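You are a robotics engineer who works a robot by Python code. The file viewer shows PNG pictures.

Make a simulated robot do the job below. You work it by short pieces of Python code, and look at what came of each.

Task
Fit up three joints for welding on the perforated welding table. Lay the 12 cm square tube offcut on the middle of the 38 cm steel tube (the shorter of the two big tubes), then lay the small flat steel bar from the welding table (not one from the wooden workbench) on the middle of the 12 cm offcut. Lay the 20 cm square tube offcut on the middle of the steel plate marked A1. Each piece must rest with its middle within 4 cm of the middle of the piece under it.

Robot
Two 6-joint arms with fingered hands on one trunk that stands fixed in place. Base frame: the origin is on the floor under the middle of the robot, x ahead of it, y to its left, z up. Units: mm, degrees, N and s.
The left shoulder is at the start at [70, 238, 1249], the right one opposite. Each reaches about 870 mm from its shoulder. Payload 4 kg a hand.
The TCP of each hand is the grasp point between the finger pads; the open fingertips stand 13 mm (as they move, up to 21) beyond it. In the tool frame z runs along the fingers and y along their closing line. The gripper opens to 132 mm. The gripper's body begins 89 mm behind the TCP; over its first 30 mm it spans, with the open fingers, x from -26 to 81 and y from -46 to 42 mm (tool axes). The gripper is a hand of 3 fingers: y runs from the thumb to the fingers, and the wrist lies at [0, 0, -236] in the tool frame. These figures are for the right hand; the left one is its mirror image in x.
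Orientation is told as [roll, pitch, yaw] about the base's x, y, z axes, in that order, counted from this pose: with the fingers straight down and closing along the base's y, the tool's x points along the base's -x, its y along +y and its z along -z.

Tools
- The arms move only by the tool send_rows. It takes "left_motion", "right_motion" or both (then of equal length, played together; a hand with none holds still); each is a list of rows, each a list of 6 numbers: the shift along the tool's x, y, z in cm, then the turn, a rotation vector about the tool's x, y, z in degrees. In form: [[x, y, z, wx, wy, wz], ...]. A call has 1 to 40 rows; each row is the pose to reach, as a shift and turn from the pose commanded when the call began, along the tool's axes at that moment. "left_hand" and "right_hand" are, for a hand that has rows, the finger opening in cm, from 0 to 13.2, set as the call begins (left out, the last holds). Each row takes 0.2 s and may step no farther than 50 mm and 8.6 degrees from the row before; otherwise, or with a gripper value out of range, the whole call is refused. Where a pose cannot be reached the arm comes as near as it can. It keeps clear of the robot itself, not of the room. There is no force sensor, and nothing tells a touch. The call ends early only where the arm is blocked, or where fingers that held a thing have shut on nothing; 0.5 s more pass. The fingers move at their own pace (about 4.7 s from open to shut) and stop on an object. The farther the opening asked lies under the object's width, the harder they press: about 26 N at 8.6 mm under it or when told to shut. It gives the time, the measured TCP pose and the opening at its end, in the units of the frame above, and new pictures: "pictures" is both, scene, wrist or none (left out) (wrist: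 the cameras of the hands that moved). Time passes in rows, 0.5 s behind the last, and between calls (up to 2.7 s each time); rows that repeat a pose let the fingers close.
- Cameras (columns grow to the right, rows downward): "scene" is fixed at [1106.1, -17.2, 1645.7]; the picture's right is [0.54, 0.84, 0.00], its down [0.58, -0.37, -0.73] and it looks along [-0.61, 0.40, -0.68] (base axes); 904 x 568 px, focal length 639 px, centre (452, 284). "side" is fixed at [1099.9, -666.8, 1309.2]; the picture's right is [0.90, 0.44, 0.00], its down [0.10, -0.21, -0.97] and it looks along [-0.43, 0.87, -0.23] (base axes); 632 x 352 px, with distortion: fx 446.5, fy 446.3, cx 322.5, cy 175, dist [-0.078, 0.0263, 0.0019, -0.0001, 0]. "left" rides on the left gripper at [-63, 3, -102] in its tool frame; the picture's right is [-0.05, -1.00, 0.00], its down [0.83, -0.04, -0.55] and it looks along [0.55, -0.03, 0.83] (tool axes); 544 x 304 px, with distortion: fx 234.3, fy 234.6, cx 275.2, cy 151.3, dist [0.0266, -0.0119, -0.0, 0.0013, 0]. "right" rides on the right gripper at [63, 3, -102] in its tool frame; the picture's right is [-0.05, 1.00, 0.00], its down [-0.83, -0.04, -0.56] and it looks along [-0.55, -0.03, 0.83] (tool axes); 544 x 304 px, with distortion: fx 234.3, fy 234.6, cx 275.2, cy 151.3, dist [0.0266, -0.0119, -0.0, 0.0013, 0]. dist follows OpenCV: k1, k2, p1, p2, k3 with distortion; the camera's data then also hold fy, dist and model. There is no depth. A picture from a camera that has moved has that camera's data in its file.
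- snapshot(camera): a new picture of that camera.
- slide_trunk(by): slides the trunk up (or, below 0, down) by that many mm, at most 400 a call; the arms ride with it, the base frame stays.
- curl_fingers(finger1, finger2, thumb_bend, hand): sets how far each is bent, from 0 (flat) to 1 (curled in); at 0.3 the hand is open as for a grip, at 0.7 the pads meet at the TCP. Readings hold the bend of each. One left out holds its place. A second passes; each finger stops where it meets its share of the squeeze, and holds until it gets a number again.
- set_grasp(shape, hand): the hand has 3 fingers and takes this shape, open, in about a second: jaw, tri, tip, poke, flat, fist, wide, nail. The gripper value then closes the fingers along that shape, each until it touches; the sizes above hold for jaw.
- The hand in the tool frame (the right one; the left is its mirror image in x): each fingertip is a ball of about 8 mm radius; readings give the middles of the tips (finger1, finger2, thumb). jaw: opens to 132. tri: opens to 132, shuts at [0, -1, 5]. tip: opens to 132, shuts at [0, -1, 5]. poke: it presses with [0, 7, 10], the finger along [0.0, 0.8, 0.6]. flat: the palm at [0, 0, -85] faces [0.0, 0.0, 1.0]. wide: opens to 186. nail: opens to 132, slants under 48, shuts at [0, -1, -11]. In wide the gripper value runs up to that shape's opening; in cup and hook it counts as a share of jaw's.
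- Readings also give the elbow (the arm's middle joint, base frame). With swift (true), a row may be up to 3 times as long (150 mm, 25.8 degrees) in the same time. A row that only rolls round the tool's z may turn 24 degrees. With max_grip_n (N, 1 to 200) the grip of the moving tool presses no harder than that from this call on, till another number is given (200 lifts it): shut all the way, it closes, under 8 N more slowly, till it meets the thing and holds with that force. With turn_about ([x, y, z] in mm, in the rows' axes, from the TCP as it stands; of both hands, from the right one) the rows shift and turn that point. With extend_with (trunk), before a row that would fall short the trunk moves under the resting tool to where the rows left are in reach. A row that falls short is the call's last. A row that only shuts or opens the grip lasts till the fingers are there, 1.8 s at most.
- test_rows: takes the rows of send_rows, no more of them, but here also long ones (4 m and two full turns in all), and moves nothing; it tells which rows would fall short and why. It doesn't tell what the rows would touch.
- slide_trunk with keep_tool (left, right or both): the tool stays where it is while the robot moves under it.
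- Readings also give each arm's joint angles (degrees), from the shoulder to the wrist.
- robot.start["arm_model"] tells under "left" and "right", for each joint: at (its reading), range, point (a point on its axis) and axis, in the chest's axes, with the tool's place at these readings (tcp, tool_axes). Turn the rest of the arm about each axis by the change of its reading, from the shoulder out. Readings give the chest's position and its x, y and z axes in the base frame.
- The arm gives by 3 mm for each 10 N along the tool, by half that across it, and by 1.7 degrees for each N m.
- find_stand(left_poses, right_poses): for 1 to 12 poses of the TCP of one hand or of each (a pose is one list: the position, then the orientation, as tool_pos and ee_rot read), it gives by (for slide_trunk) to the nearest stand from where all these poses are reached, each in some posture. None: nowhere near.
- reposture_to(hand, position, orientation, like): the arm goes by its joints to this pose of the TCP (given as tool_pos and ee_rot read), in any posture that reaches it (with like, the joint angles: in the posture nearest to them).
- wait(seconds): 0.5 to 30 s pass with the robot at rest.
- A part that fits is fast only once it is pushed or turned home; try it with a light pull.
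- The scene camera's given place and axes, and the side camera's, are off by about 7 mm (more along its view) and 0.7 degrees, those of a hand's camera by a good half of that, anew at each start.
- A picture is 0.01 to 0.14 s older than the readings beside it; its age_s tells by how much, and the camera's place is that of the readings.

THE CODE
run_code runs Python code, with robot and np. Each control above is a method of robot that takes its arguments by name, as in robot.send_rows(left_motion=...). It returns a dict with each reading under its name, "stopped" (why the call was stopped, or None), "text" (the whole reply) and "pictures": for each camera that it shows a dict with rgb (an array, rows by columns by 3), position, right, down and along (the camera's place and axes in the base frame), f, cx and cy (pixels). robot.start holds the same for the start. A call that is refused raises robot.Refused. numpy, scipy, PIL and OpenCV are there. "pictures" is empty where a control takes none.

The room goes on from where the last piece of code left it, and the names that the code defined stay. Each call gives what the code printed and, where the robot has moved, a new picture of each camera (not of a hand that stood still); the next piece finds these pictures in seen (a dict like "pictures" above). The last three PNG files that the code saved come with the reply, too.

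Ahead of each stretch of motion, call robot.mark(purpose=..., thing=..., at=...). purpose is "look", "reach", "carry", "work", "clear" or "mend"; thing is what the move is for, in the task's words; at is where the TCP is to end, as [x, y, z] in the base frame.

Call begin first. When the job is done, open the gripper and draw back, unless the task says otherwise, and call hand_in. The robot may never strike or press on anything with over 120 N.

Request:
begin()

```text
The code runs in /workdir/runs/start0.
clock: 0.0
left_tool_pos: [356.1, 391.6, 1185.7]
left_ee_rot: [-0.1, 0.1, 0.0]
left_gripper_width: 131.8
left_shape: jaw
left_bend: [0.3, 0.3, 0.3]
left_fingertips: [[-11.8, 73.9, 5.4], [11.6, 74.6, 5.6], [0.0, -75.0, 4.0]]
left_joint angles: [13.4, 124.5, 0.0, 120.9, -53.6, 85.2, -64.9]
left_elbow: [57.6, 503.5, 1433.4]
right_tool_pos: [622.1, 19.8, 1212.5]
right_ee_rot: [0.0, 0.1, 0.0]
right_gripper_width: 131.7
right_shape: jaw
right_bend: [0.3, 0.3, 0.3]
right_fingertips: [[12.5, 73.9, 5.4], [-11.9, 74.0, 4.6], [0.3, -75.0, 4.0]]
right_joint angles: [108.7, -23.5, 0.0, 2.6, 7.9, -109.7, -64.9]
right_elbow: [338.0, -109.2, 1371.0]
trunk travel left (down, up): [-695.0, 245.0]
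chest position: [2.9, 1.9, 1249.2]
chest axes: [[1.0, 0.0, -0.0025], [0.0, 1.0, -0.0016], [0.0025, 0.0016, 1.0]]
at 0 s; pictures: scene, right, left, side
```

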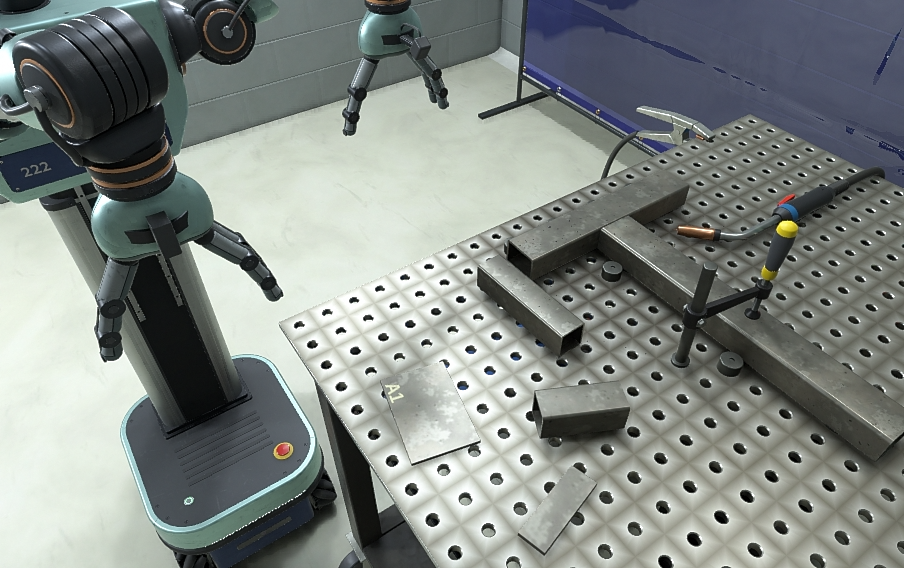

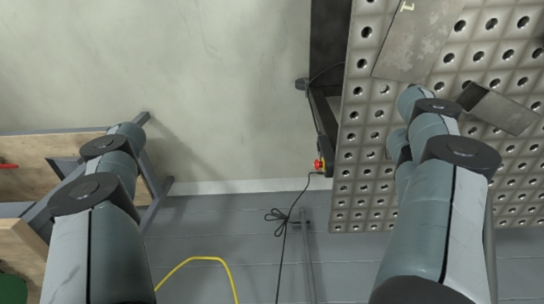

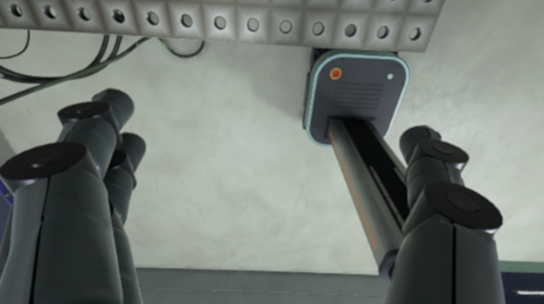

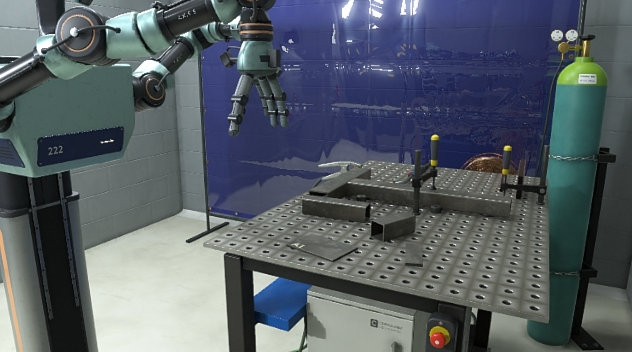

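```python
import numpy as np, cv2, json
from PIL import Image
S=robot.start
print(S.keys())
for k,p in S['pictures'].items():
    print(k,{a:(b if a!='rgb' else b.shape) for a,b in p.items()})
print(json.dumps(S['arm_model']) if isinstance(S['arm_model'],dict) else S['arm_model'])
def save(name,rgb,box=None,sc=1):
    im=Image.fromarray(np.asarray(rgb).astype(np.uint8))
    if box: im=im.crop(box)
    im=im.resize((int(im.width*sc),int(im.height*sc)),Image.BICUBIC)
    im.save(name)
P0=S['pictures']
save('s1.png',P0['scene']['rgb'],(350,320,680,568),4)
save('s2.png',P0['scene']['rgb'],(450,140,780,390),4)
save('s3.png',P0['side']['rgb'],(270,140,480,290),6)
```

```text
dict_keys(['stopped', 'text', 'clock', 'left_tool_pos', 'left_ee_rot', 'left_gripper_width', 'left_shape', 'left_bend', 'left_fingertips', 'left_joint angles', 'left_elbow', 'right_tool_pos', 'right_ee_rot', 'right_gripper_width', 'right_shape', 'right_bend', 'right_fingertips', 'right_joint angles', 'right_elbow', 'trunk travel left (down, up)', 'chest position', 'chest axes', 'pictures', 'arm_model'])
scene {'position': array([1106.1,  -17.2, 1645.7]), 'right': array([0.5421, 0.8403, 0.    ]), 'down': array([ 0.5751, -0.371 , -0.7291]), 'along': array([-0.6127,  0.3952, -0.6844]), 'f': 639.4, 'cx': 452.0, 'cy': 284.0, 'age_s': 0.062, 'rgb': (568, 904, 3)}
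right {'position': array([ 558.1,   21. , 1313.1]), 'right': array([ 0.0529,  0.9986, -0.001 ]), 'down': array([ 0.8308, -0.0434,  0.5548]), 'along': array([ 0.554 , -0.0301, -0.832 ]), 'f': 234.3, 'cx': 275.2, 'cy': 151.3, 'fy': 234.6, 'dist': array([ 0.0266, -0.0119, -0.    ,  0.0013,  0.    ]), 'model': 'radial', 'age_s': 0.039, 'rgb': (304, 544, 3)}
left {'position': array([ 420.1,  394.8, 1288.9]), 'right': array([ 0.0512, -0.9987,  0.0014]), 'down': array([-0.8301, -0.0418,  0.556 ]), 'along': array([-0.5553, -0.0298, -0.8312]), 'f': 234.3, 'cx': 275.2, 'cy': 151.3, 'fy': 234.6, 'dist': array([ 0.0266, -0.0119, -0.    ,  0.0013,  0.    ]), 'model': 'radial', 'age_s': 0.034, 'rgb': (304, 544, 3)}
side {'position': array([1099.9, -666.8, 1309.2]), 'right': array([0.8959, 0.4442, 0.    ]), 'down': array([ 0.1025, -0.2069, -0.973 ]), 'along': array([-0.4322,  0.8717, -0.2309]), 'f': 446.5, 'cx': 322.5, 'cy': 175.0, 'fy': 446.3, 'dist': array([-0.078 ,  0.0263,  0.0019, -0.0001,  0.    ]), 'model': 'radial', 'age_s': 0.047, 'rgb': (352, 632, 3)}
{"left": {"at": [13.42, 124.48, 0.0, 120.91, -53.63, 85.15, -64.87], "range": [[-66.0, 170.0], [-23.0, 147.0], [0.0, 0.0], [2.0, 144.0], [-164.0, 164.0], [-115.0, 115.0], [-172.0, 172.0]], "point": [[66.9, 165.9, 0.9], [66.9, 235.7, 1.0], [54.1, 314.9, 54.0], [53.4, 499.7, 184.8], [156.0, 478.1, 194.3], [349.6, 387.3, 176.6], [349.8, 387.4, 121.7]], "axis": [[0.0, -1.0, -0.0016], [0.9721, -0.0004, 0.2345], [0.0, 0.0, 0.0], [0.1933, 0.5673, -0.8005], [-0.9022, 0.4233, 0.0821], [0.425, 0.9052, 0.0033], [-0.0036, -0.002, 1.0]], "slides": [false, false, false, false, false, false, false], "tcp": [350.4, 387.7, -59.7], "tool_axes": [[-1.0, 0.0004, -0.0036], [0.0003, 1.0, 0.002], [0.0036, 0.002, -1.0]]}, "right": {"at": [108.74, -23.48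, 0.0, 2.63, 7.86, -109.65, -64.92], "range": [[-66.0, 170.0], [-23.0, 147.0], [0.0, 0.0], [2.0, 144.0], [-164.0, 164.0], [-115.0, 115.0], [-172.0, 172.0]], "point": [[66.9, -169.8, 0.3], [66.9, -239.6, 0.2], [150.3, -201.3, 28.8], [335.4, -112.1, 123.9], [432.3, -71.4, 130.4], [615.0, 13.9, 203.4], [615.2, 14.1, 148.4]], "axis": [[0.0, -1.0, -0.0016], [0.3236, 0.0015, -0.9462], [0.0, 0.0, 0.0], [0.377, -0.9174, 0.1275], [0.8521, 0.3975, 0.3406], [0.4231, -0.9061, -0.001], [0.0037, 0.0028, -1.0]], "slides": [false, false, false, false, false, false, false], "tcp": [615.9, 14.6, -32.9], "tool_axes": [[-1.0, 0.0009, -0.0036], [0.0009, 1.0, 0.0028], [0.0037, 0.0028, -1.0]]}}
at 0 s; pictures: s1.png, s2.png, s3.png
```

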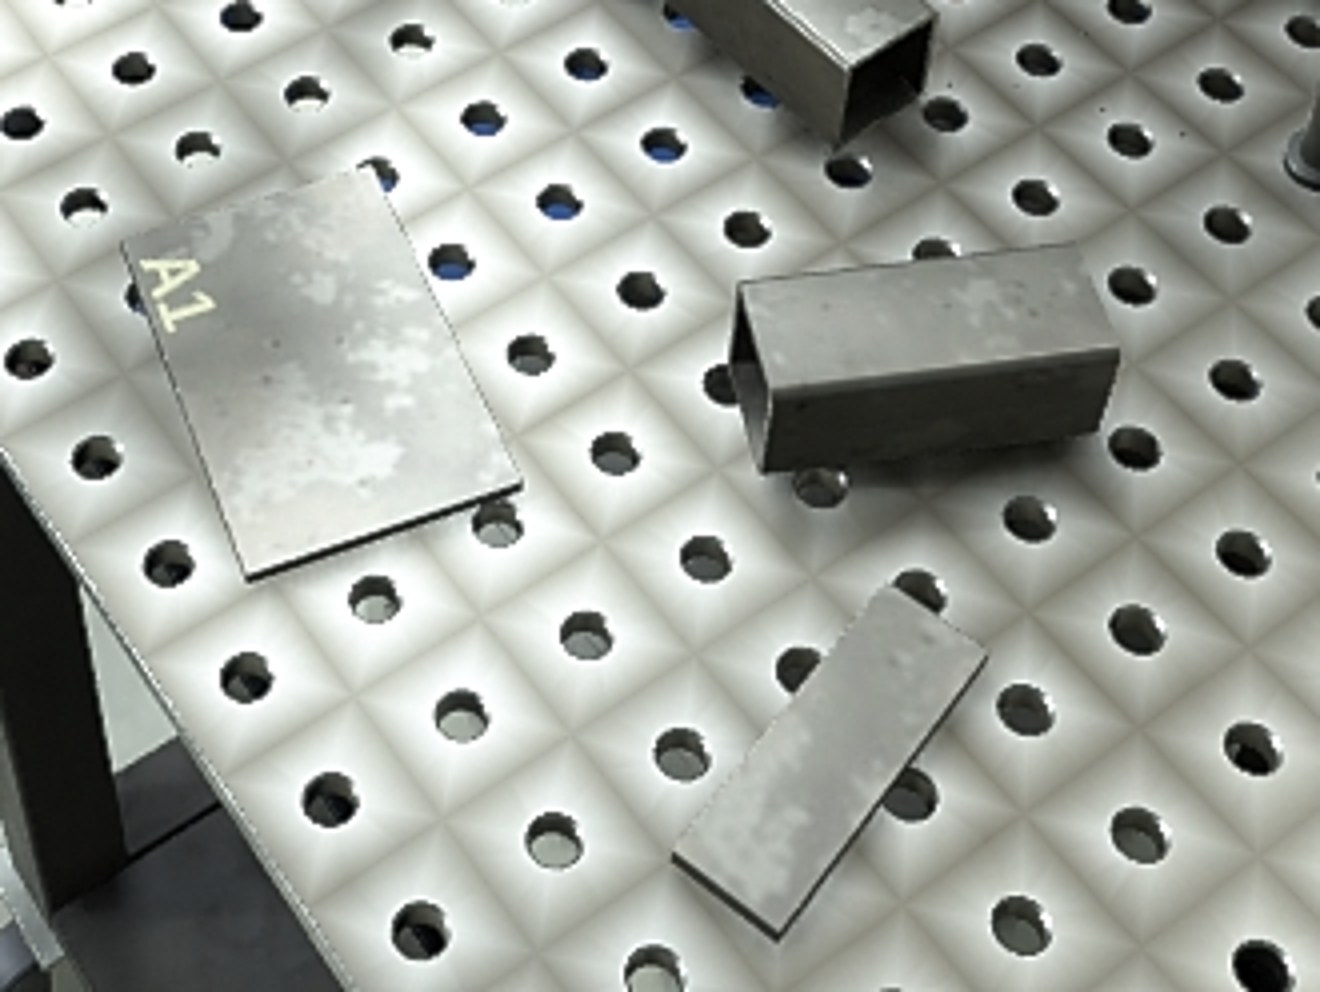

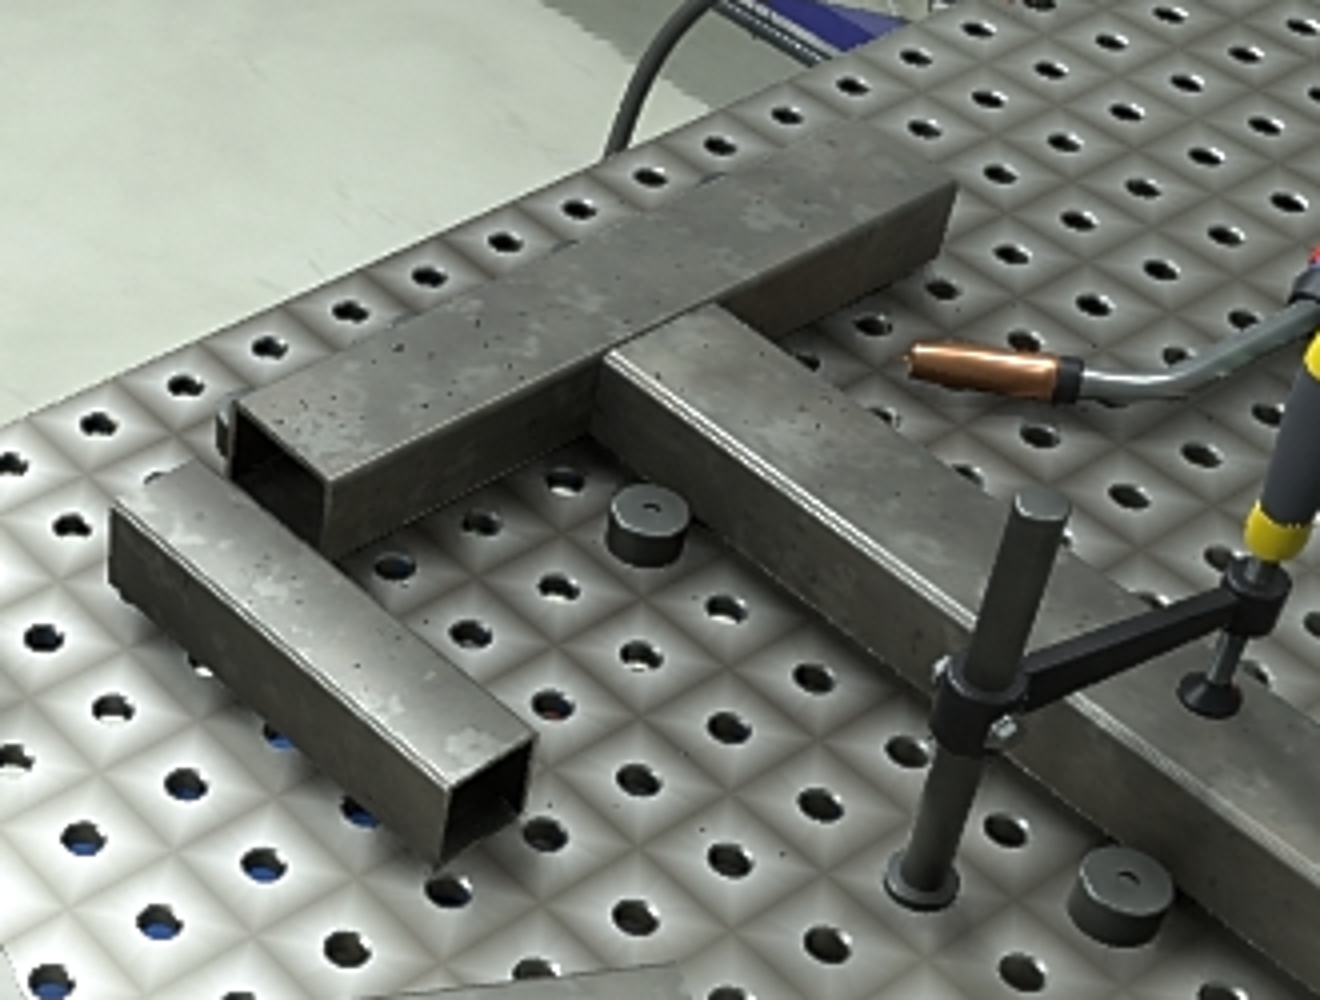

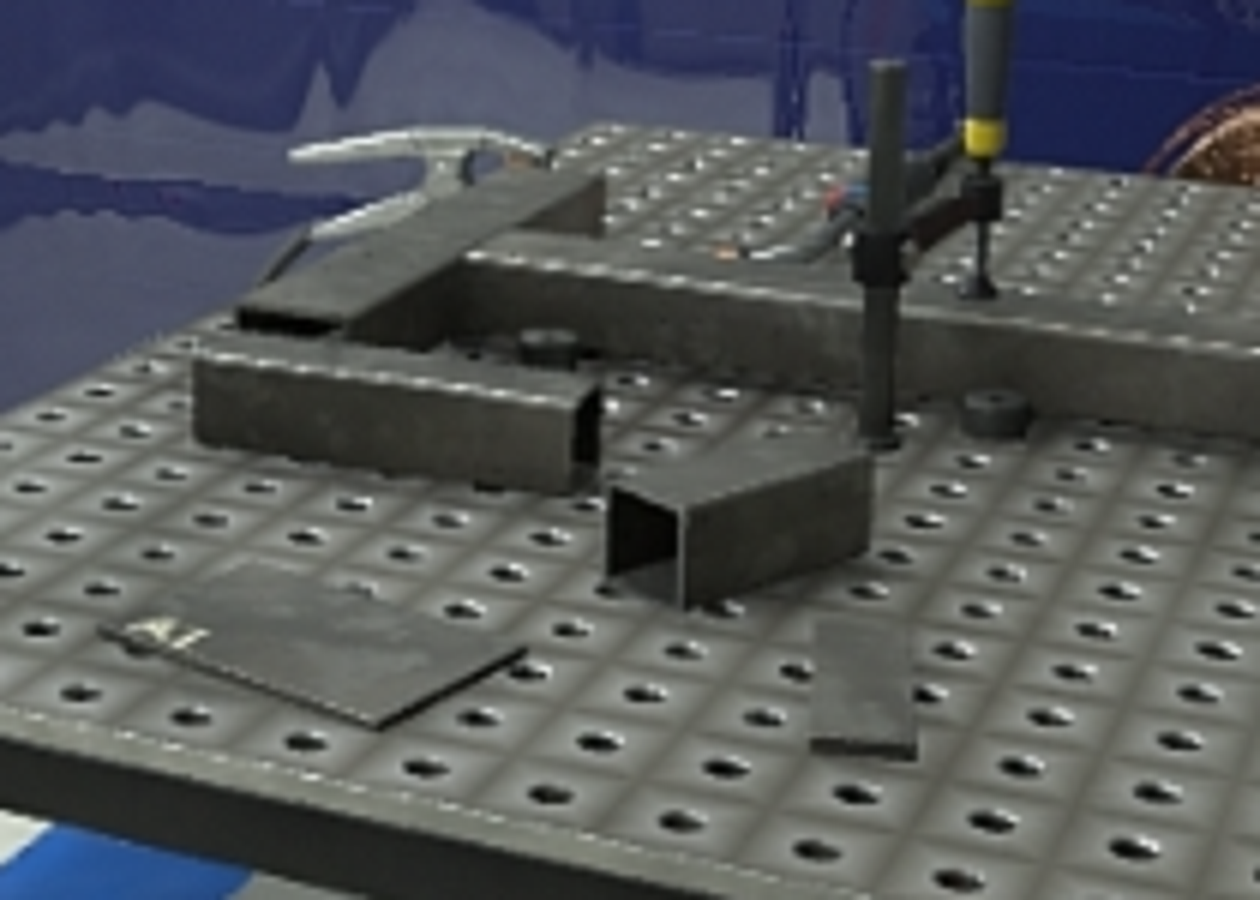

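```python
from scipy.spatial.transform import Rotation as Rot
from scipy.optimize import least_squares
def KD(c):
    K=np.array([[c['f'],0,c['cx']],[0,c.get('fy',c['f']),c['cy']],[0,0,1.]]); D=np.array(c.get('dist',np.zeros(5)),float); return K,D
def Rc(c): 
    M=np.stack([c['right'],c['down'],c['along']],1); U,_,V=np.linalg.svd(M); return U@V
def ray(c,uv):
    K,D=KD(c); n=cv2.undistortPoints(np.array([[uv]],float),K,D)[0,0]
    d=Rc(c)@np.array([n[0],n[1],1]); return np.array(c['position'],float),d/np.linalg.norm(d)
def proj(c,P):
    K,D=KD(c); X=(np.atleast_2d(P)-c['position'])@Rc(c)
    return cv2.projectPoints(X.astype(float),np.zeros(3),np.zeros(3),K,D)[0][:,0]
def onz(c,uv,z):
    o,d=ray(c,uv); return o+d*(z-o[2])/d[2]
def tri(*obs):
    A=np.zeros((3,3));b=np.zeros(3);rs=[ray(c,uv) for c,uv in obs]
    for o,d in rs:
        M=np.eye(3)-np.outer(d,d);A+=M;b+=M@o
    p=np.linalg.solve(A,b); return p,[round(np.linalg.norm(np.cross(p-o,d)),1) for o,d in rs]
np.set_printoptions(precision=1,suppress=True)
sc,sd,rc,lc=P0['scene'],P0['side'],P0['right'],P0['left']
a1=lambda u,v:(350+u/4-.5,320+v/4-.5); a2=lambda u,v:(450+u/4-.5,140+v/4-.5); a3=lambda u,v:(270+u/6-.5,140+v/6-.5)
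pts={'pl_a':(a1(122,243),a3(100,627)),'pl_b':(a1(247,574),a3(378,720)),'pl_c':(a1(522,482),a3(526,646)),
'bar_a':(a1(672,853),a3(811,739)),'bar_b':(a1(778,931),a3(916,746)),
't12_a':(a1(740,285),a3(609,484)),'t12_b':(a1(772,389),a3(682,508)),'t12_c':(a1(1119,347),a3(873,453)),'t12_bb':(a1(764,472),a3(683,607)),
't20_a':(a2(111,507),a3(193,353)),'t20_b':(a2(449,789),a3(574,407)),'t20_c':(a2(537,736),a3(602,385)),'t20_bb':(a2(440,868),a3(573,494)),
'T_a':(a2(234,402),a3(236,311)),'T_b':(a2(329,478),a3(341,322)),'T_c':(a2(957,183),a3(605,175))}
for k,(p,q) in pts.items(): print(k,*tri((sc,p),(sd,q)))
save('s1.png',rc['rgb'],(300,0,544,240),5)
save('s2.png',lc['rgb'],(0,0,544,150),3)
save('s3.png',sd['rgb'],(190,130,570,330),4)
```

```text
pl_a [556.8 215.4 892.8] [np.float64(6.1), np.float64(6.1)]
pl_b [698.1 185.3 890.6] [np.float64(4.7), np.float64(4.7)]
pl_c [718.1 282.9 888.2] [np.float64(5.5), np.float64(5.5)]
bar_a [849.2 247.  887. ] [np.float64(4.2), np.float64(4.2)]
bar_b [885.8 259.3 886.3] [np.float64(4.6), np.float64(4.6)]
t12_a [717.3 374.7 929.9] [np.float64(7.1), np.float64(7.1)]
t12_b [757.  356.6 930.6] [np.float64(6.7), np.float64(6.7)]
t12_c [808.4 466.3 929.9] [np.float64(8.0), np.float64(8.0)]
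t12_bb [759.8 355.9 886.5] [np.float64(6.1), np.float64(6.1)]
t20_a [470.1 448.9 938.8] [np.float64(8.0), np.float64(8.0)]
t20_b [662.9 470.2 931.2] [np.float64(8.6), np.float64(8.6)]
t20_c [658.9 517.8 928.6] [np.float64(9.0), np.float64(9.0)]
t20_bb [663.8 471.1 887.2] [np.float64(7.9), np.float64(7.9)]
T_a [447.3 531.4 939.2] [np.float64(11.3), np.float64(11.3)]
T_b [507.5 535.5 938.8] [np.float64(10.3), np.float64(10.3)]
T_c [508.  915.5 942.8] [np.float64(13.7), np.float64(13.7)]
at 0 s; pictures: s1.png, s2.png, s3.png
```

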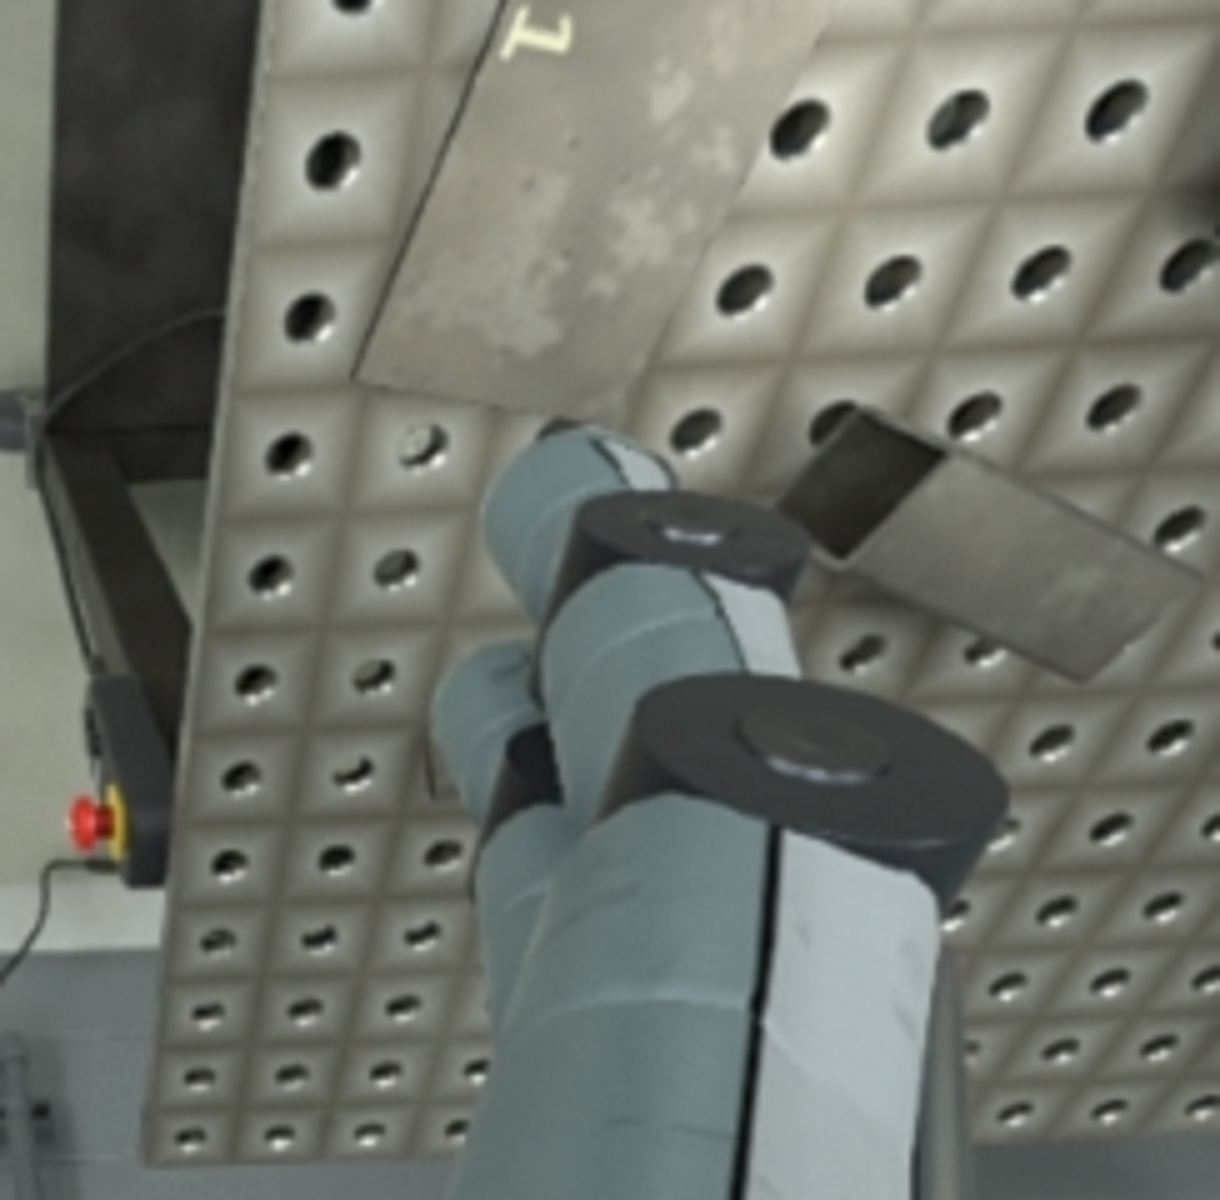

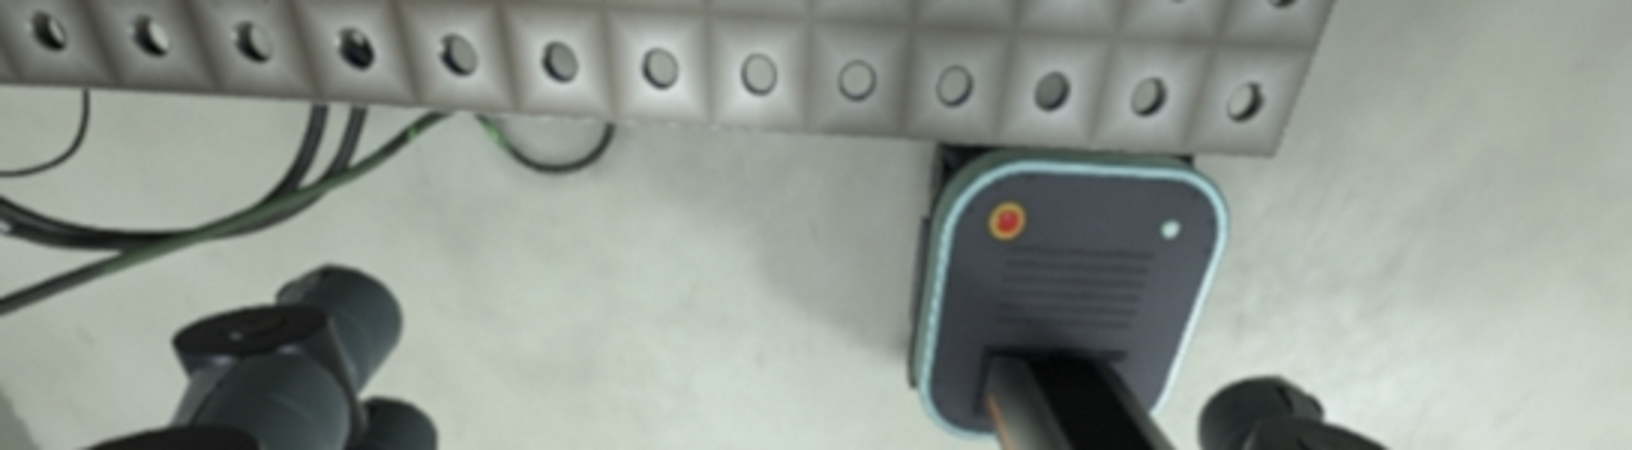

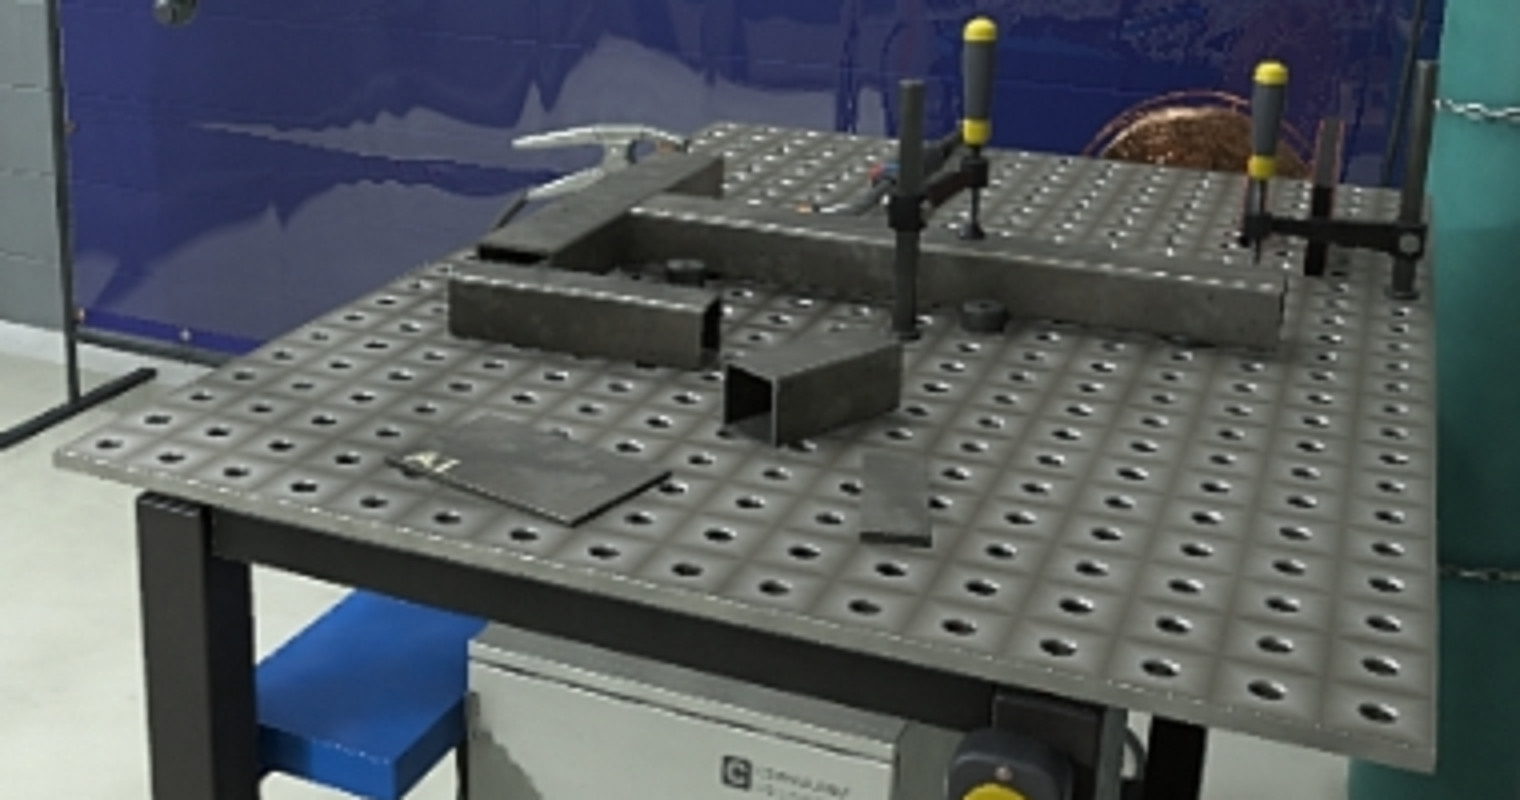

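```python
ar=lambda u,v:(300+u/5-.5,v/5-.5); al=lambda u,v:(u/3-.5,v/3-.5); a4=lambda u,v:(190+u/4-.5,130+v/4-.5)
H={'scene':[(a1(*p),ij) for p,ij in [((29,358),(4,0)),((97,457),(5,0)),((168,563),(6,0)),((246,676),(7,0)),((330,799),(8,0)),((419,930),(9,0)),((374,599),(7,1)),((461,715),(8,1)),((553,839),(9,1)),((586,635),(8,2)),((681,753),(9,2)),((706,558),(8,3)),((531,354),(6,3)),((451,262),(5,3)),((641,290),(6,4)),((559,202),(5,4)),((483,118),(4,4)),((412,39),(3,4)),((747,229),(6,5)),((663,144),(5,5)),((585,64),(4,5)),((1025,709),(10,4)),((1140,835),(11,4)),((1021,925),(11,3))]]}
def homog(lst,c=None):
    return cv2.findHomography(np.array([p for p,_ in lst]),np.array([q for _,q in lst],float))[0]
Hs=homog(H['scene'][:21])
def idx(Hm,p): v=Hm@[p[0],p[1],1]; return v[:2]/v[2]
np.set_printoptions(precision=2)
extra=[a1(*p) for p in [(1025,709),(1140,835),(1021,925),(1137,630),(1029,518),(1253,748),(1134,447),(1243,553),(1235,380),(1132,286),(1035,197),(944,114)]]+[a2(*p) for p in [(98,424),(185,385),(268,347),(350,310),(428,276),(505,242),(579,209),(650,177),(719,146),(787,116),(851,86),(915,57),(978,29),(1128,496),(1201,454),(1160,269),(1225,235),(1142,187),(1206,155),(1005,830),(1022,971),(813,678),(726,609)]]
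H['scene']=H['scene'][:21]
for p in extra:
    q=idx(Hs,p); print(q,end=' '); H['scene'].append((p,tuple(np.round(q)))); Hs=homog(H['scene'])
H['right']=[(ar(*p),(5+k,0)) for k,p in enumerate([(333,160),(309,318),(289,454),(271,576),(255,683),(241,778),(229,863),(217,941),(208,1014),(199,1078),(189,1138)])]+[(ar(*p),(7+k,1)) for k,p in enumerate([(422,445),(396,569),(374,677),(353,772),(336,858),(320,937),(305,1010),(292,1075),(280,1136)])]+[(ar(*p),ij) for p,ij in [((696,432),(7,3)),((744,290),(6,3)),((800,128),(5,3)),((958,118),(5,4)),((1116,110),(5,5)),((892,281),(6,4)),((1042,272),(6,5)),((974,415),(7,5)),((1114,408),(7,6))]]
Hr=homog(H['right'])
for p in [(1051,741),(1170,736),(1111,829),(1056,911),(1163,906),(1008,986),(1110,982),(1060,1050),(1158,1046),(1015,1113),(1109,1110)]:
    p=ar(*p);q=idx(Hr,p); print(q,end=' '); H['right'].append((p,tuple(np.round(q))))
H['left']=[(al(*p),(0,k)) for k,p in enumerate([(1244,101),(1148,96),(1051,91),(954,85),(857,79),(759,74),(660,68),(560,62),(458,55),(356,48),(253,42),(151,36),(49,31)])]
H['side']=[(a4(*p),(k,0)) for k,p in enumerate([(108,443),(171,457),(235,471),(303,486),(373,502),(446,518),(523,534),(603,551),(686,569),(773,587),(863,606),(959,626),(1057,646),(1160,667),(1266,689),(1378,712)])]+[(a4(*p),(15,1+k)) for k,p in enumerate([(1380,665),(1382,623),(1384,584),(1386,548),(1388,515),(1390,486),(1391,458)])]+[(a4(*p),(0,1+k)) for k,p in enumerate([(156,419),(201,397),(242,375),(283,355)])]
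def adj(c,d):
    c=dict(c); R=Rot.from_rotvec(np.radians(d[3:])).as_matrix()@Rc(c)
    c['position']=np.array(c['position'])+d[:3]; c['right'],c['down'],c['along']=R.T; return c
def grid(g,ij):
    ij=np.atleast_2d(np.array(ij,float)); a=np.radians(g[3]); R=np.array([[np.cos(a),-np.sin(a)],[np.sin(a),np.cos(a)]])
    xy=g[:2]+(ij*g[4])@R.T; return np.c_[xy,np.full(len(xy),g[2])]
names=['scene','side','right','left']
def res(x,ps):
    r=[[(x[4]-50)/ps]]
    for k,n in enumerate(names):
        d=x[5+6*k:11+6*k]; c=adj(P0[n],d)
        r.append(((proj(c,grid(x[:5],[q for _,q in H[n]]))-np.array([p for p,_ in H[n]]))/0.4).ravel())
        s=1 if k<2 else .55
        r.append(d[:3]/(5*s)); r.append(d[3:]/(.45*s))
    return np.concatenate(r)
for ps in (5,0.01):
    o=least_squares(res,np.r_[380,160,885,0,50,np.zeros(24)],args=(ps,))
    print('\n',o.x[:5],o.cost,np.sqrt(np.diag(np.linalg.inv(o.jac.T@o.jac)))[:5]); print(o.x[5:].reshape(4,6))
G=o.x[:5]; C={n:adj(P0[n],o.x[5+6*k:11+6*k]) for k,n in enumerate(names)}
for k,(p,q) in pts.items(): print(k,*tri((C['scene'],p),(C['side'],q)))
```

```text
[10.    4.01] [11.01  4.  ] [11.    3.01] [10.  5.] [8.99 5.  ] [11.  5.] [8.99 6.  ] [10.  6.] [9.   6.99] [8.   6.99] [7. 7.] [6.   6.99] [-0.02  7.01] [-0.  8.] [-0.01  8.99] [-0.01 10.  ] [ 0.01 10.98] [ 0.01 11.99] [ 0.01 12.99] [ 0.01 13.99] [ 0.   14.99] [ 0.01 16.  ] [-0.01 17.  ] [-0.01 18.01] [-0.01 19.03] [ 5.99 14.  ] [ 6.   15.01] [ 3.99 17.01] [ 4.   18.01] [ 2.99 18.01] [ 3.   19.03] [8.   9.99] [8.99 9.  ] [6.   9.99] [5.01 9.99] [10.    6.98] [10.    7.98] [11.02  8.  ] [12.02  8.  ] [12.    8.98] [13.02  8.02] [13.02  9.  ] [14.01  9.  ] [14.    9.98] [15.02  9.01] [15.02 10.  ] 
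 [374.   173.28 877.68   0.07  50.19] 27.9108238839776 [2.19 1.91 2.57 0.13 0.2 ]
[[-2.11  4.69 -2.64 -0.51 -0.18 -1.2 ]
 [-0.97 -6.29  1.25  0.1  -0.28  0.04]
 [ 4.78  3.66  3.28  0.14 -0.16  0.01]
 [-3.85 -3.17 -2.86  0.05  0.21  0.14]]

 [375.07 172.9  879.43   0.07  50.  ] 28.34301002226634 [1.86 1.86 1.75 0.13 0.01]
[[-3.77  5.   -3.76 -0.51 -0.18 -1.2 ]
 [-2.6  -3.6   1.22  0.11 -0.28  0.04]
 [ 5.12  3.83  3.36  0.14 -0.16  0.01]
 [-3.19 -4.26 -2.59  0.04  0.17  0.14]]
pl_a [553.13 224.97 884.69] [np.float64(0.5), np.float64(0.5)]
pl_b [697.   191.36 885.5 ] [np.float64(0.3), np.float64(0.3)]
pl_c [718.91 287.83 884.17] [np.float64(0.1), np.float64(0.1)]
bar_a [850.85 248.64 885.67] [np.float64(0.1), np.float64(0.1)]
bar_b [887.84 259.8  885.9 ] [np.float64(0.5), np.float64(0.5)]
t12_a [719.35 379.2  926.29] [np.float64(0.5), np.float64(0.5)]
t12_b [759.25 360.02 927.81] [np.float64(0.6), np.float64(0.6)]
t12_c [812.8  466.53 928.83] [np.float64(1.0), np.float64(1.0)]
t12_bb [762.24 358.88 883.8 ] [np.float64(0.2), np.float64(0.2)]
t20_a [467.82 461.43 929.67] [np.float64(0.8), np.float64(0.8)]
t20_b [665.59 475.67 926.7 ] [np.float64(0.7), np.float64(0.7)]
t20_c [662.32 522.91 924.22] [np.float64(0.5), np.float64(0.5)]
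t20_bb [666.82 476.03 882.79] [np.float64(0.1), np.float64(0.1)]
T_a [445.42 545.14 929.47] [np.float64(1.5), np.float64(1.5)]
T_b [507.57 546.75 930.6 ] [np.float64(0.8), np.float64(0.8)]
T_c [514.3  924.18 935.42] [np.float64(0.0), np.float64(0.0)]
at 0 s; pictures: none, as the robot has not moved
```

```python
ZT=G[2]
def boxpts(b):
    cx,cy,yaw,L,W,Hh=b[:6]; z0=b[6] if len(b)>6 else ZT
    a=np.radians(yaw);u=np.array([np.cos(a),np.sin(a),0]);v=np.array([-np.sin(a),np.cos(a),0])
    return {(i,j,k):np.array([cx,cy,z0+k*Hh])+u*i*L/2+v*j*W/2 for i in(-1,1) for j in(-1,1) for k in(0,1)}
def fitbox(b0,obs):
    f=lambda b:np.concatenate([proj(c,boxpts(b)[k])[0]-np.array(uv) for c,uv,k in obs])
    o=least_squares(f,b0); print(o.x,'rms',np.sqrt(np.mean(o.fun**2)).round(2)); return o.x
s_,d_,r_=C['scene'],C['side'],C['right']
B={}
B['t12']=fitbox([765,423,63,120,45,45],[(s_,a1(740,285),(-1,1,1)),(s_,a1(772,389),(-1,-1,1)),(s_,a1(1119,347),(1,-1,1)),(s_,a1(1075,241),(1,1,1)),(s_,a1(764,474),(-1,-1,0)),(s_,a1(1099,432),(1,-1,0)),(d_,a3(609,484),(-1,1,1)),(d_,a3(682,508),(-1,-1,1)),(d_,a3(873,453),(1,-1,1)),(d_,a3(683,609),(-1,-1,0)),(r_,ar(950,451),(-1,1,1)),(r_,ar(840,568),(-1,-1,1)),(r_,ar(1085,683),(1,-1,1)),(r_,ar(1203,577),(1,1,1))])
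B['t20']=fitbox([565,490,4,200,45,45],[(s_,a2(111,507),(-1,-1,1)),(s_,a2(449,789),(1,-1,1)),(s_,a2(537,736),(1,1,1)),(s_,a2(440,870),(1,-1,0)),(s_,a2(197,460),(-1,1,1)),(s_,a2(109,586),(-1,-1,0)),(d_,a3(193,353),(-1,-1,1)),(d_,a3(574,407),(1,-1,1)),(d_,a3(602,385),(1,1,1)),(d_,a3(573,495),(1,-1,0))])
B['T']=fitbox([478,735,90,380,60,50],[(s_,a2(234,402),(-1,1,1)),(s_,a2(329,478),(-1,-1,1)),(s_,a2(957,183),(1,-1,1)),(s_,a2(324,562),(-1,-1,0)),(s_,a2(941,256),(1,-1,0)),(d_,a3(236,311),(-1,1,1)),(d_,a3(341,322),(-1,-1,1)),(d_,a3(605,175),(1,-1,1))])
B['bar']=fitbox([852,310,107,120,40,6],[(s_,a1(672,853),(-1,1,1)),(s_,a1(778,931),(-1,-1,1)),(s_,a1(989,652),(1,-1,1)),(s_,a1(888,585),(1,1,1)),(s_,a1(777,943),(-1,-1,0)),(s_,a1(672,864),(-1,1,0)),(d_,a3(811,739),(-1,1,1)),(d_,a3(916,746),(-1,-1,1)),(d_,a3(916,760),(-1,-1,0)),(d_,a3(811,753),(-1,1,0))])
B['pl']=fitbox([635,257,-13,150,100,5],[(s_,a1(122,243),(-1,-1,1)),(s_,a1(247,574),(1,-1,1)),(s_,a1(522,482),(1,1,1)),(s_,a1(372,165),(-1,1,1)),(s_,a1(248,583),(1,-1,0)),(s_,a1(522,491),(1,1,0)),(d_,a3(100,627),(-1,-1,1)),(d_,a3(378,720),(1,-1,1)),(d_,a3(526,646),(1,1,1)),(r_,ar(357,377),(1,-1,1))])
def overlay(name,c,boxes,crop,s,ptsx=()):
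    im=Image.fromarray(c['rgb'].astype(np.uint8)).crop(crop); im=np.array(im.resize((im.width*s,im.height*s),Image.BICUBIC))
    t=lambda P:tuple(int(round(x)) for x in (proj(c,P)[0]+.5-np.array(crop[:2]))*s)
    for b in boxes:
        p=boxpts(b)
        for k in p:
            for l in p:
                if k<l and sum(x!=y for x,y in zip(k,l))==1: cv2.line(im,t(p[k]),t(p[l]),(255,40,40) if k[2]+l[2]==2 else (40,200,255),1,cv2.LINE_AA)
    for P in ptsx: cv2.circle(im,t(np.array(P,float)),3,(0,255,0),-1)
    Image.fromarray(im).save(name)
overlay('s1.png',s_,B.values(),(360,150,720,568),3)
overlay('s2.png',d_,B.values(),(270,140,480,290),6)
R0=np.diag([-1.,1,-1])
def Rtool(rpy): return Rot.from_euler('xyz',rpy,degrees=True).as_matrix()@R0
tips=[np.array(S[h+'_tool_pos'])+Rtool(S[h+'_ee_rot'])@np.array(t) for h in('left','right') for t in S[h+'_fingertips']]
overlay('s3.png',s_,[],(60,40,480,400),3,tips)
print('clamp post top',tri((s_,a2(1040,503)),(d_,a3(888,63))),'handle top',tri((s_,(788,224)),(d_,a4(980,20))))
```

```text
[765.88 423.1   64.53 120.27  45.4   48.19] rms 0.57
[563.81 493.54   3.38 200.68  45.77  46.58] rms 0.42
[473.88 744.44  89.84 390.4   63.82  47.62] rms 0.74
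[853.5  311.64 105.63 119.39  38.29   6.68] rms 0.25
[635.52 256.59 -13.17 148.15  98.73   5.21] rms 0.24
clamp post top (array([ 773.56,  612.9 , 1080.47]), [np.float64(0.5), np.float64(0.5)]) handle top (array([ 796.98,  726.19, 1113.94]), [np.float64(0.1), np.float64(0.1)])
at 0 s; pictures: s1.png, s2.png, s3.png
```

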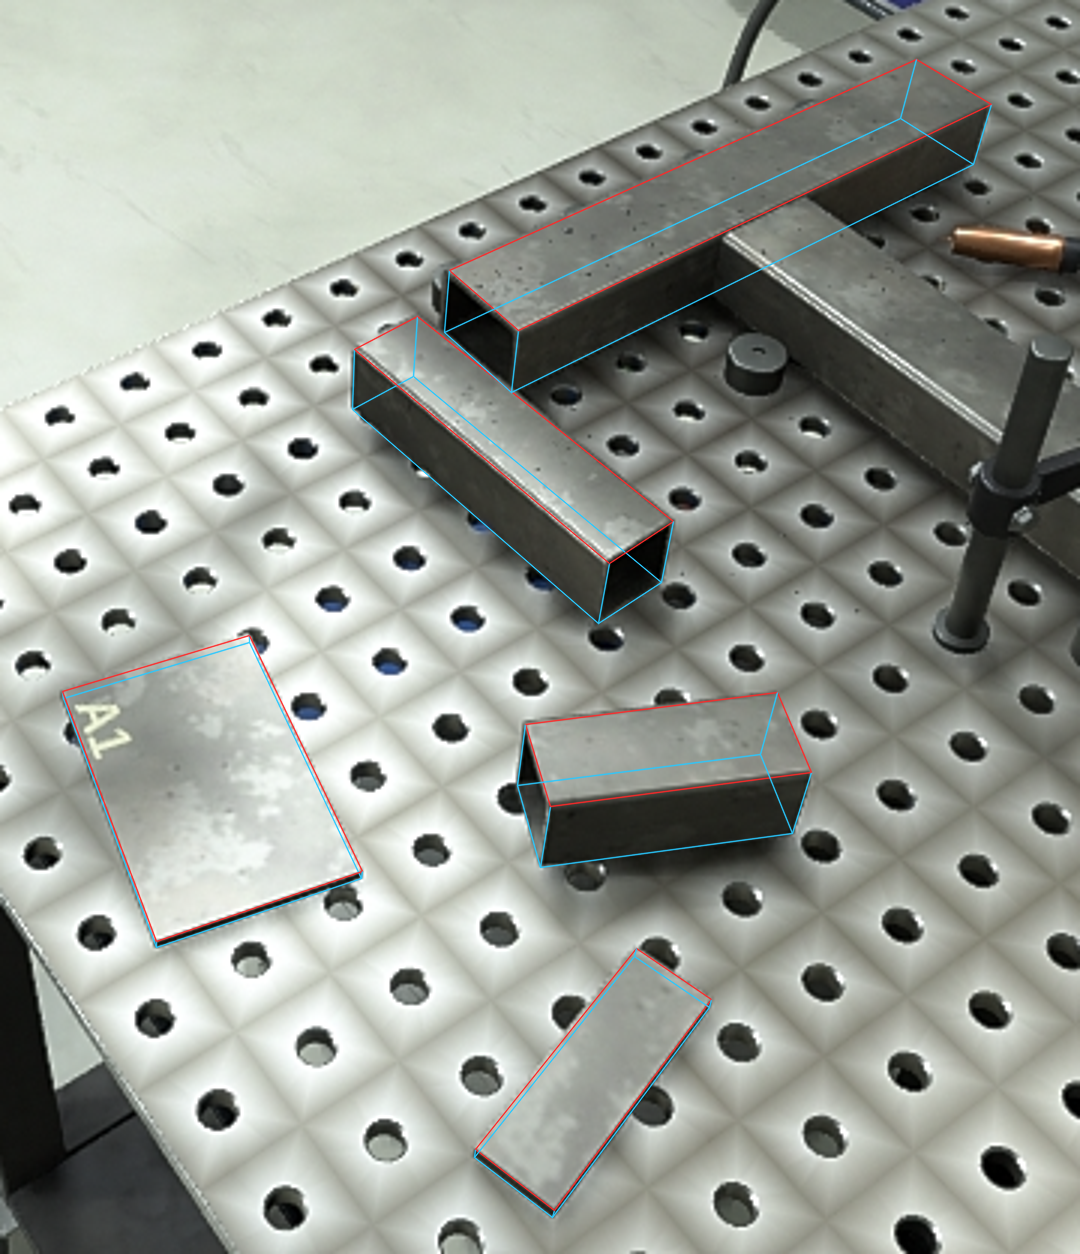

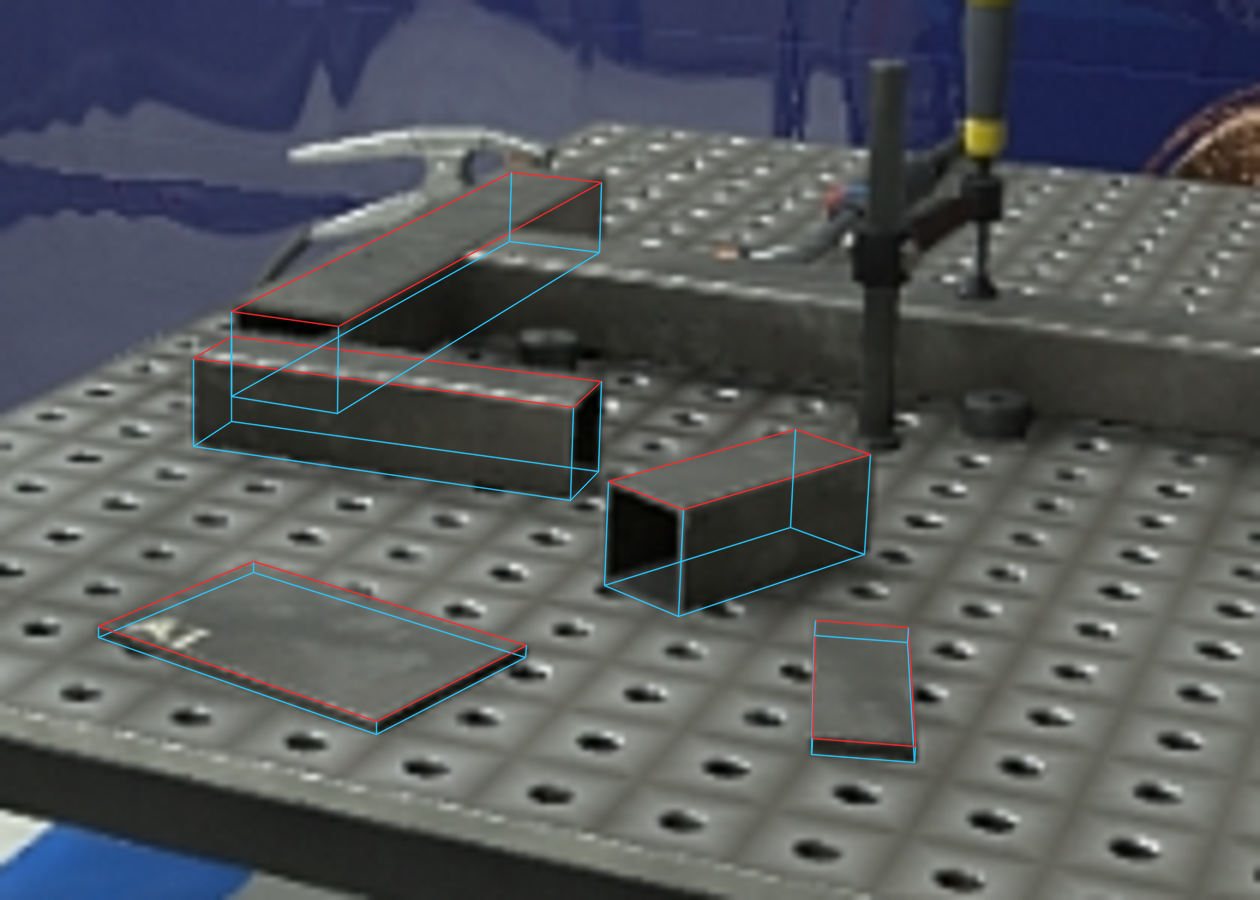

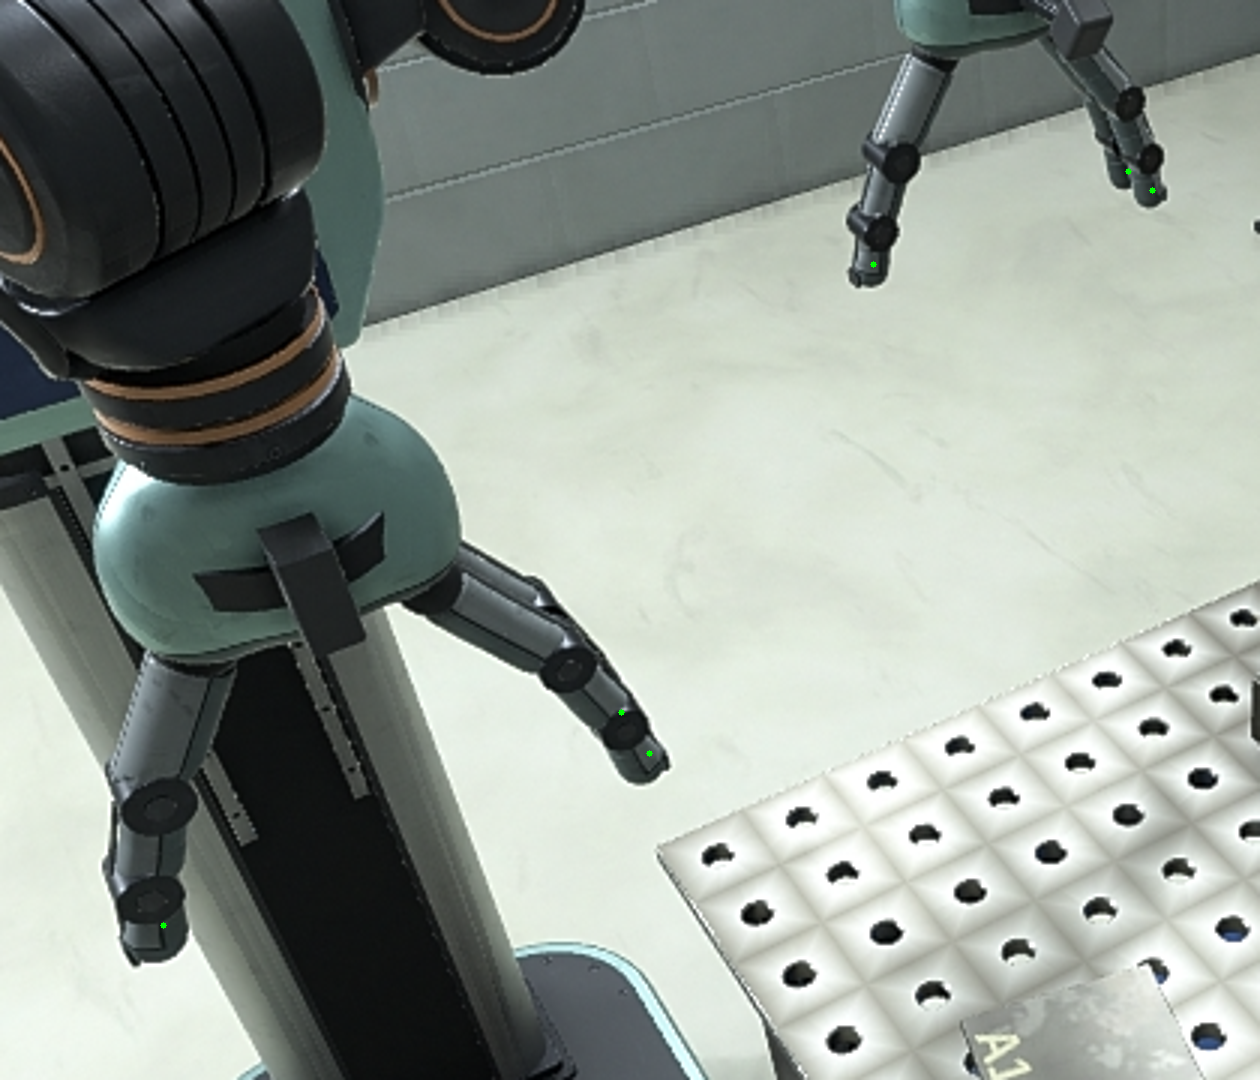

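```python
AM=S['arm_model']['left']
def fk(q,chest):
    R=np.eye(3);t=np.zeros(3);P=[]
    for i in range(7):
        p=np.array(AM['point'][i]);a=np.array(AM['axis'][i]);P.append(R@p+t+chest)
        if np.linalg.norm(a)<.5: continue
        Ri=Rot.from_rotvec(a/np.linalg.norm(a)*np.radians(q[i]-AM['at'][i])).as_matrix()
        t=t+R@(p-Ri@p);R=R@Ri
    return R@np.array(AM['tcp'])+t+chest,R@np.array(AM['tool_axes']).T,P
J=[0,1,3,4,5,6];lo=np.array(AM['range'])[J,0];hi=np.array(AM['range'])[J,1]
def ik(p,R,q0,chest):
    def f(x):
        q=np.zeros(7);q[J]=x;pp,RR,_=fk(q,chest)
        return np.r_[pp-p,300*Rot.from_matrix(RR@R.T).as_rotvec()]
    o=least_squares(f,np.clip(np.array(q0)[J],lo+.01,hi-.01),bounds=(lo,hi));q=np.zeros(7);q[J]=o.x
    return q,np.linalg.norm(o.fun)
np.set_printoptions(precision=1)
def fs(p):
    try:
        r=robot.find_stand(left_poses=p); return r['text']
    except Exception as e: return str(e)
for nm,p in [('t12 down',[766,423,905,0,0,64.5]),('t12 35',[766,423,905,0,-35,64.5]),('t12 40',[766,423,905,0,-40,64.5]),('t12 45',[766,423,905,0,-45,64.5]),('bar down',[853.5,311.6,893,0,0,105.6]),('bar 35',[853.5,311.6,895,0,-35,15.6]),('bar 40',[853.5,311.6,895,0,-40,15.6]),('bar 43',[853.5,311.6,895,0,-43,15.6]),('bar 46',[853.5,311.6,895,0,-46,15.6]),('t20',[564,493.5,905,0,0,3.4])]:
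    print(nm,fs([p]), ik(np.array(p[:3]),Rtool(p[3:]),[90,20,0,30,-90,60,0],np.array([2.9,1.9,1109.])))
```

```text
t12 down by: None (array([  75.6,   20. ,    0. ,   30.1, -164. ,   98.1,  -41.1]), np.float64(91.48748782495495))
t12 35 by: None (array([  51.4,   25.4,    0. ,   70.2, -164. ,   92.8,  -43.3]), np.float64(156.88824216360914))
t12 40 by: None (array([  48.2,   26.6,    0. ,   74.5, -164. ,   90.6,  -44. ]), np.float64(168.5707926670264))
t12 45 by: None (array([  45.1,   28. ,    0. ,   78.5, -164. ,   88.1,  -44.7]), np.float64(180.29164223997935))
bar down by: None (array([  81.2,   10.7,    0. ,   17. , -164. ,   84.9,    5.8]), np.float64(138.73722259236493))
bar 35 by: None (array([  85. ,   10.2,    0. ,    2. , -164. ,   50. ,  -95.1]), np.float64(81.19766259770054))
bar 40 by: None (array([  84.1,    9.9,    0. ,    2. , -164. ,   45.2,  -96.2]), np.float64(78.29512091317133))
bar 43 by: None (array([  67.6,   10.9,    0. ,   34. , -164. ,   58.2,  -91.5]), np.float64(79.62779903747672))
bar 46 by: None (array([  64.1,   11. ,    0. ,   39.4, -164. ,   57.2,  -91.2]), np.float64(79.23167471221251))
t20 by: -100.0 (array([  63.6,   31. ,    0. ,   48.6, -164. ,  115. , -108. ]), np.float64(51.12578745545093))
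at 0 s; pictures: scene, side
```

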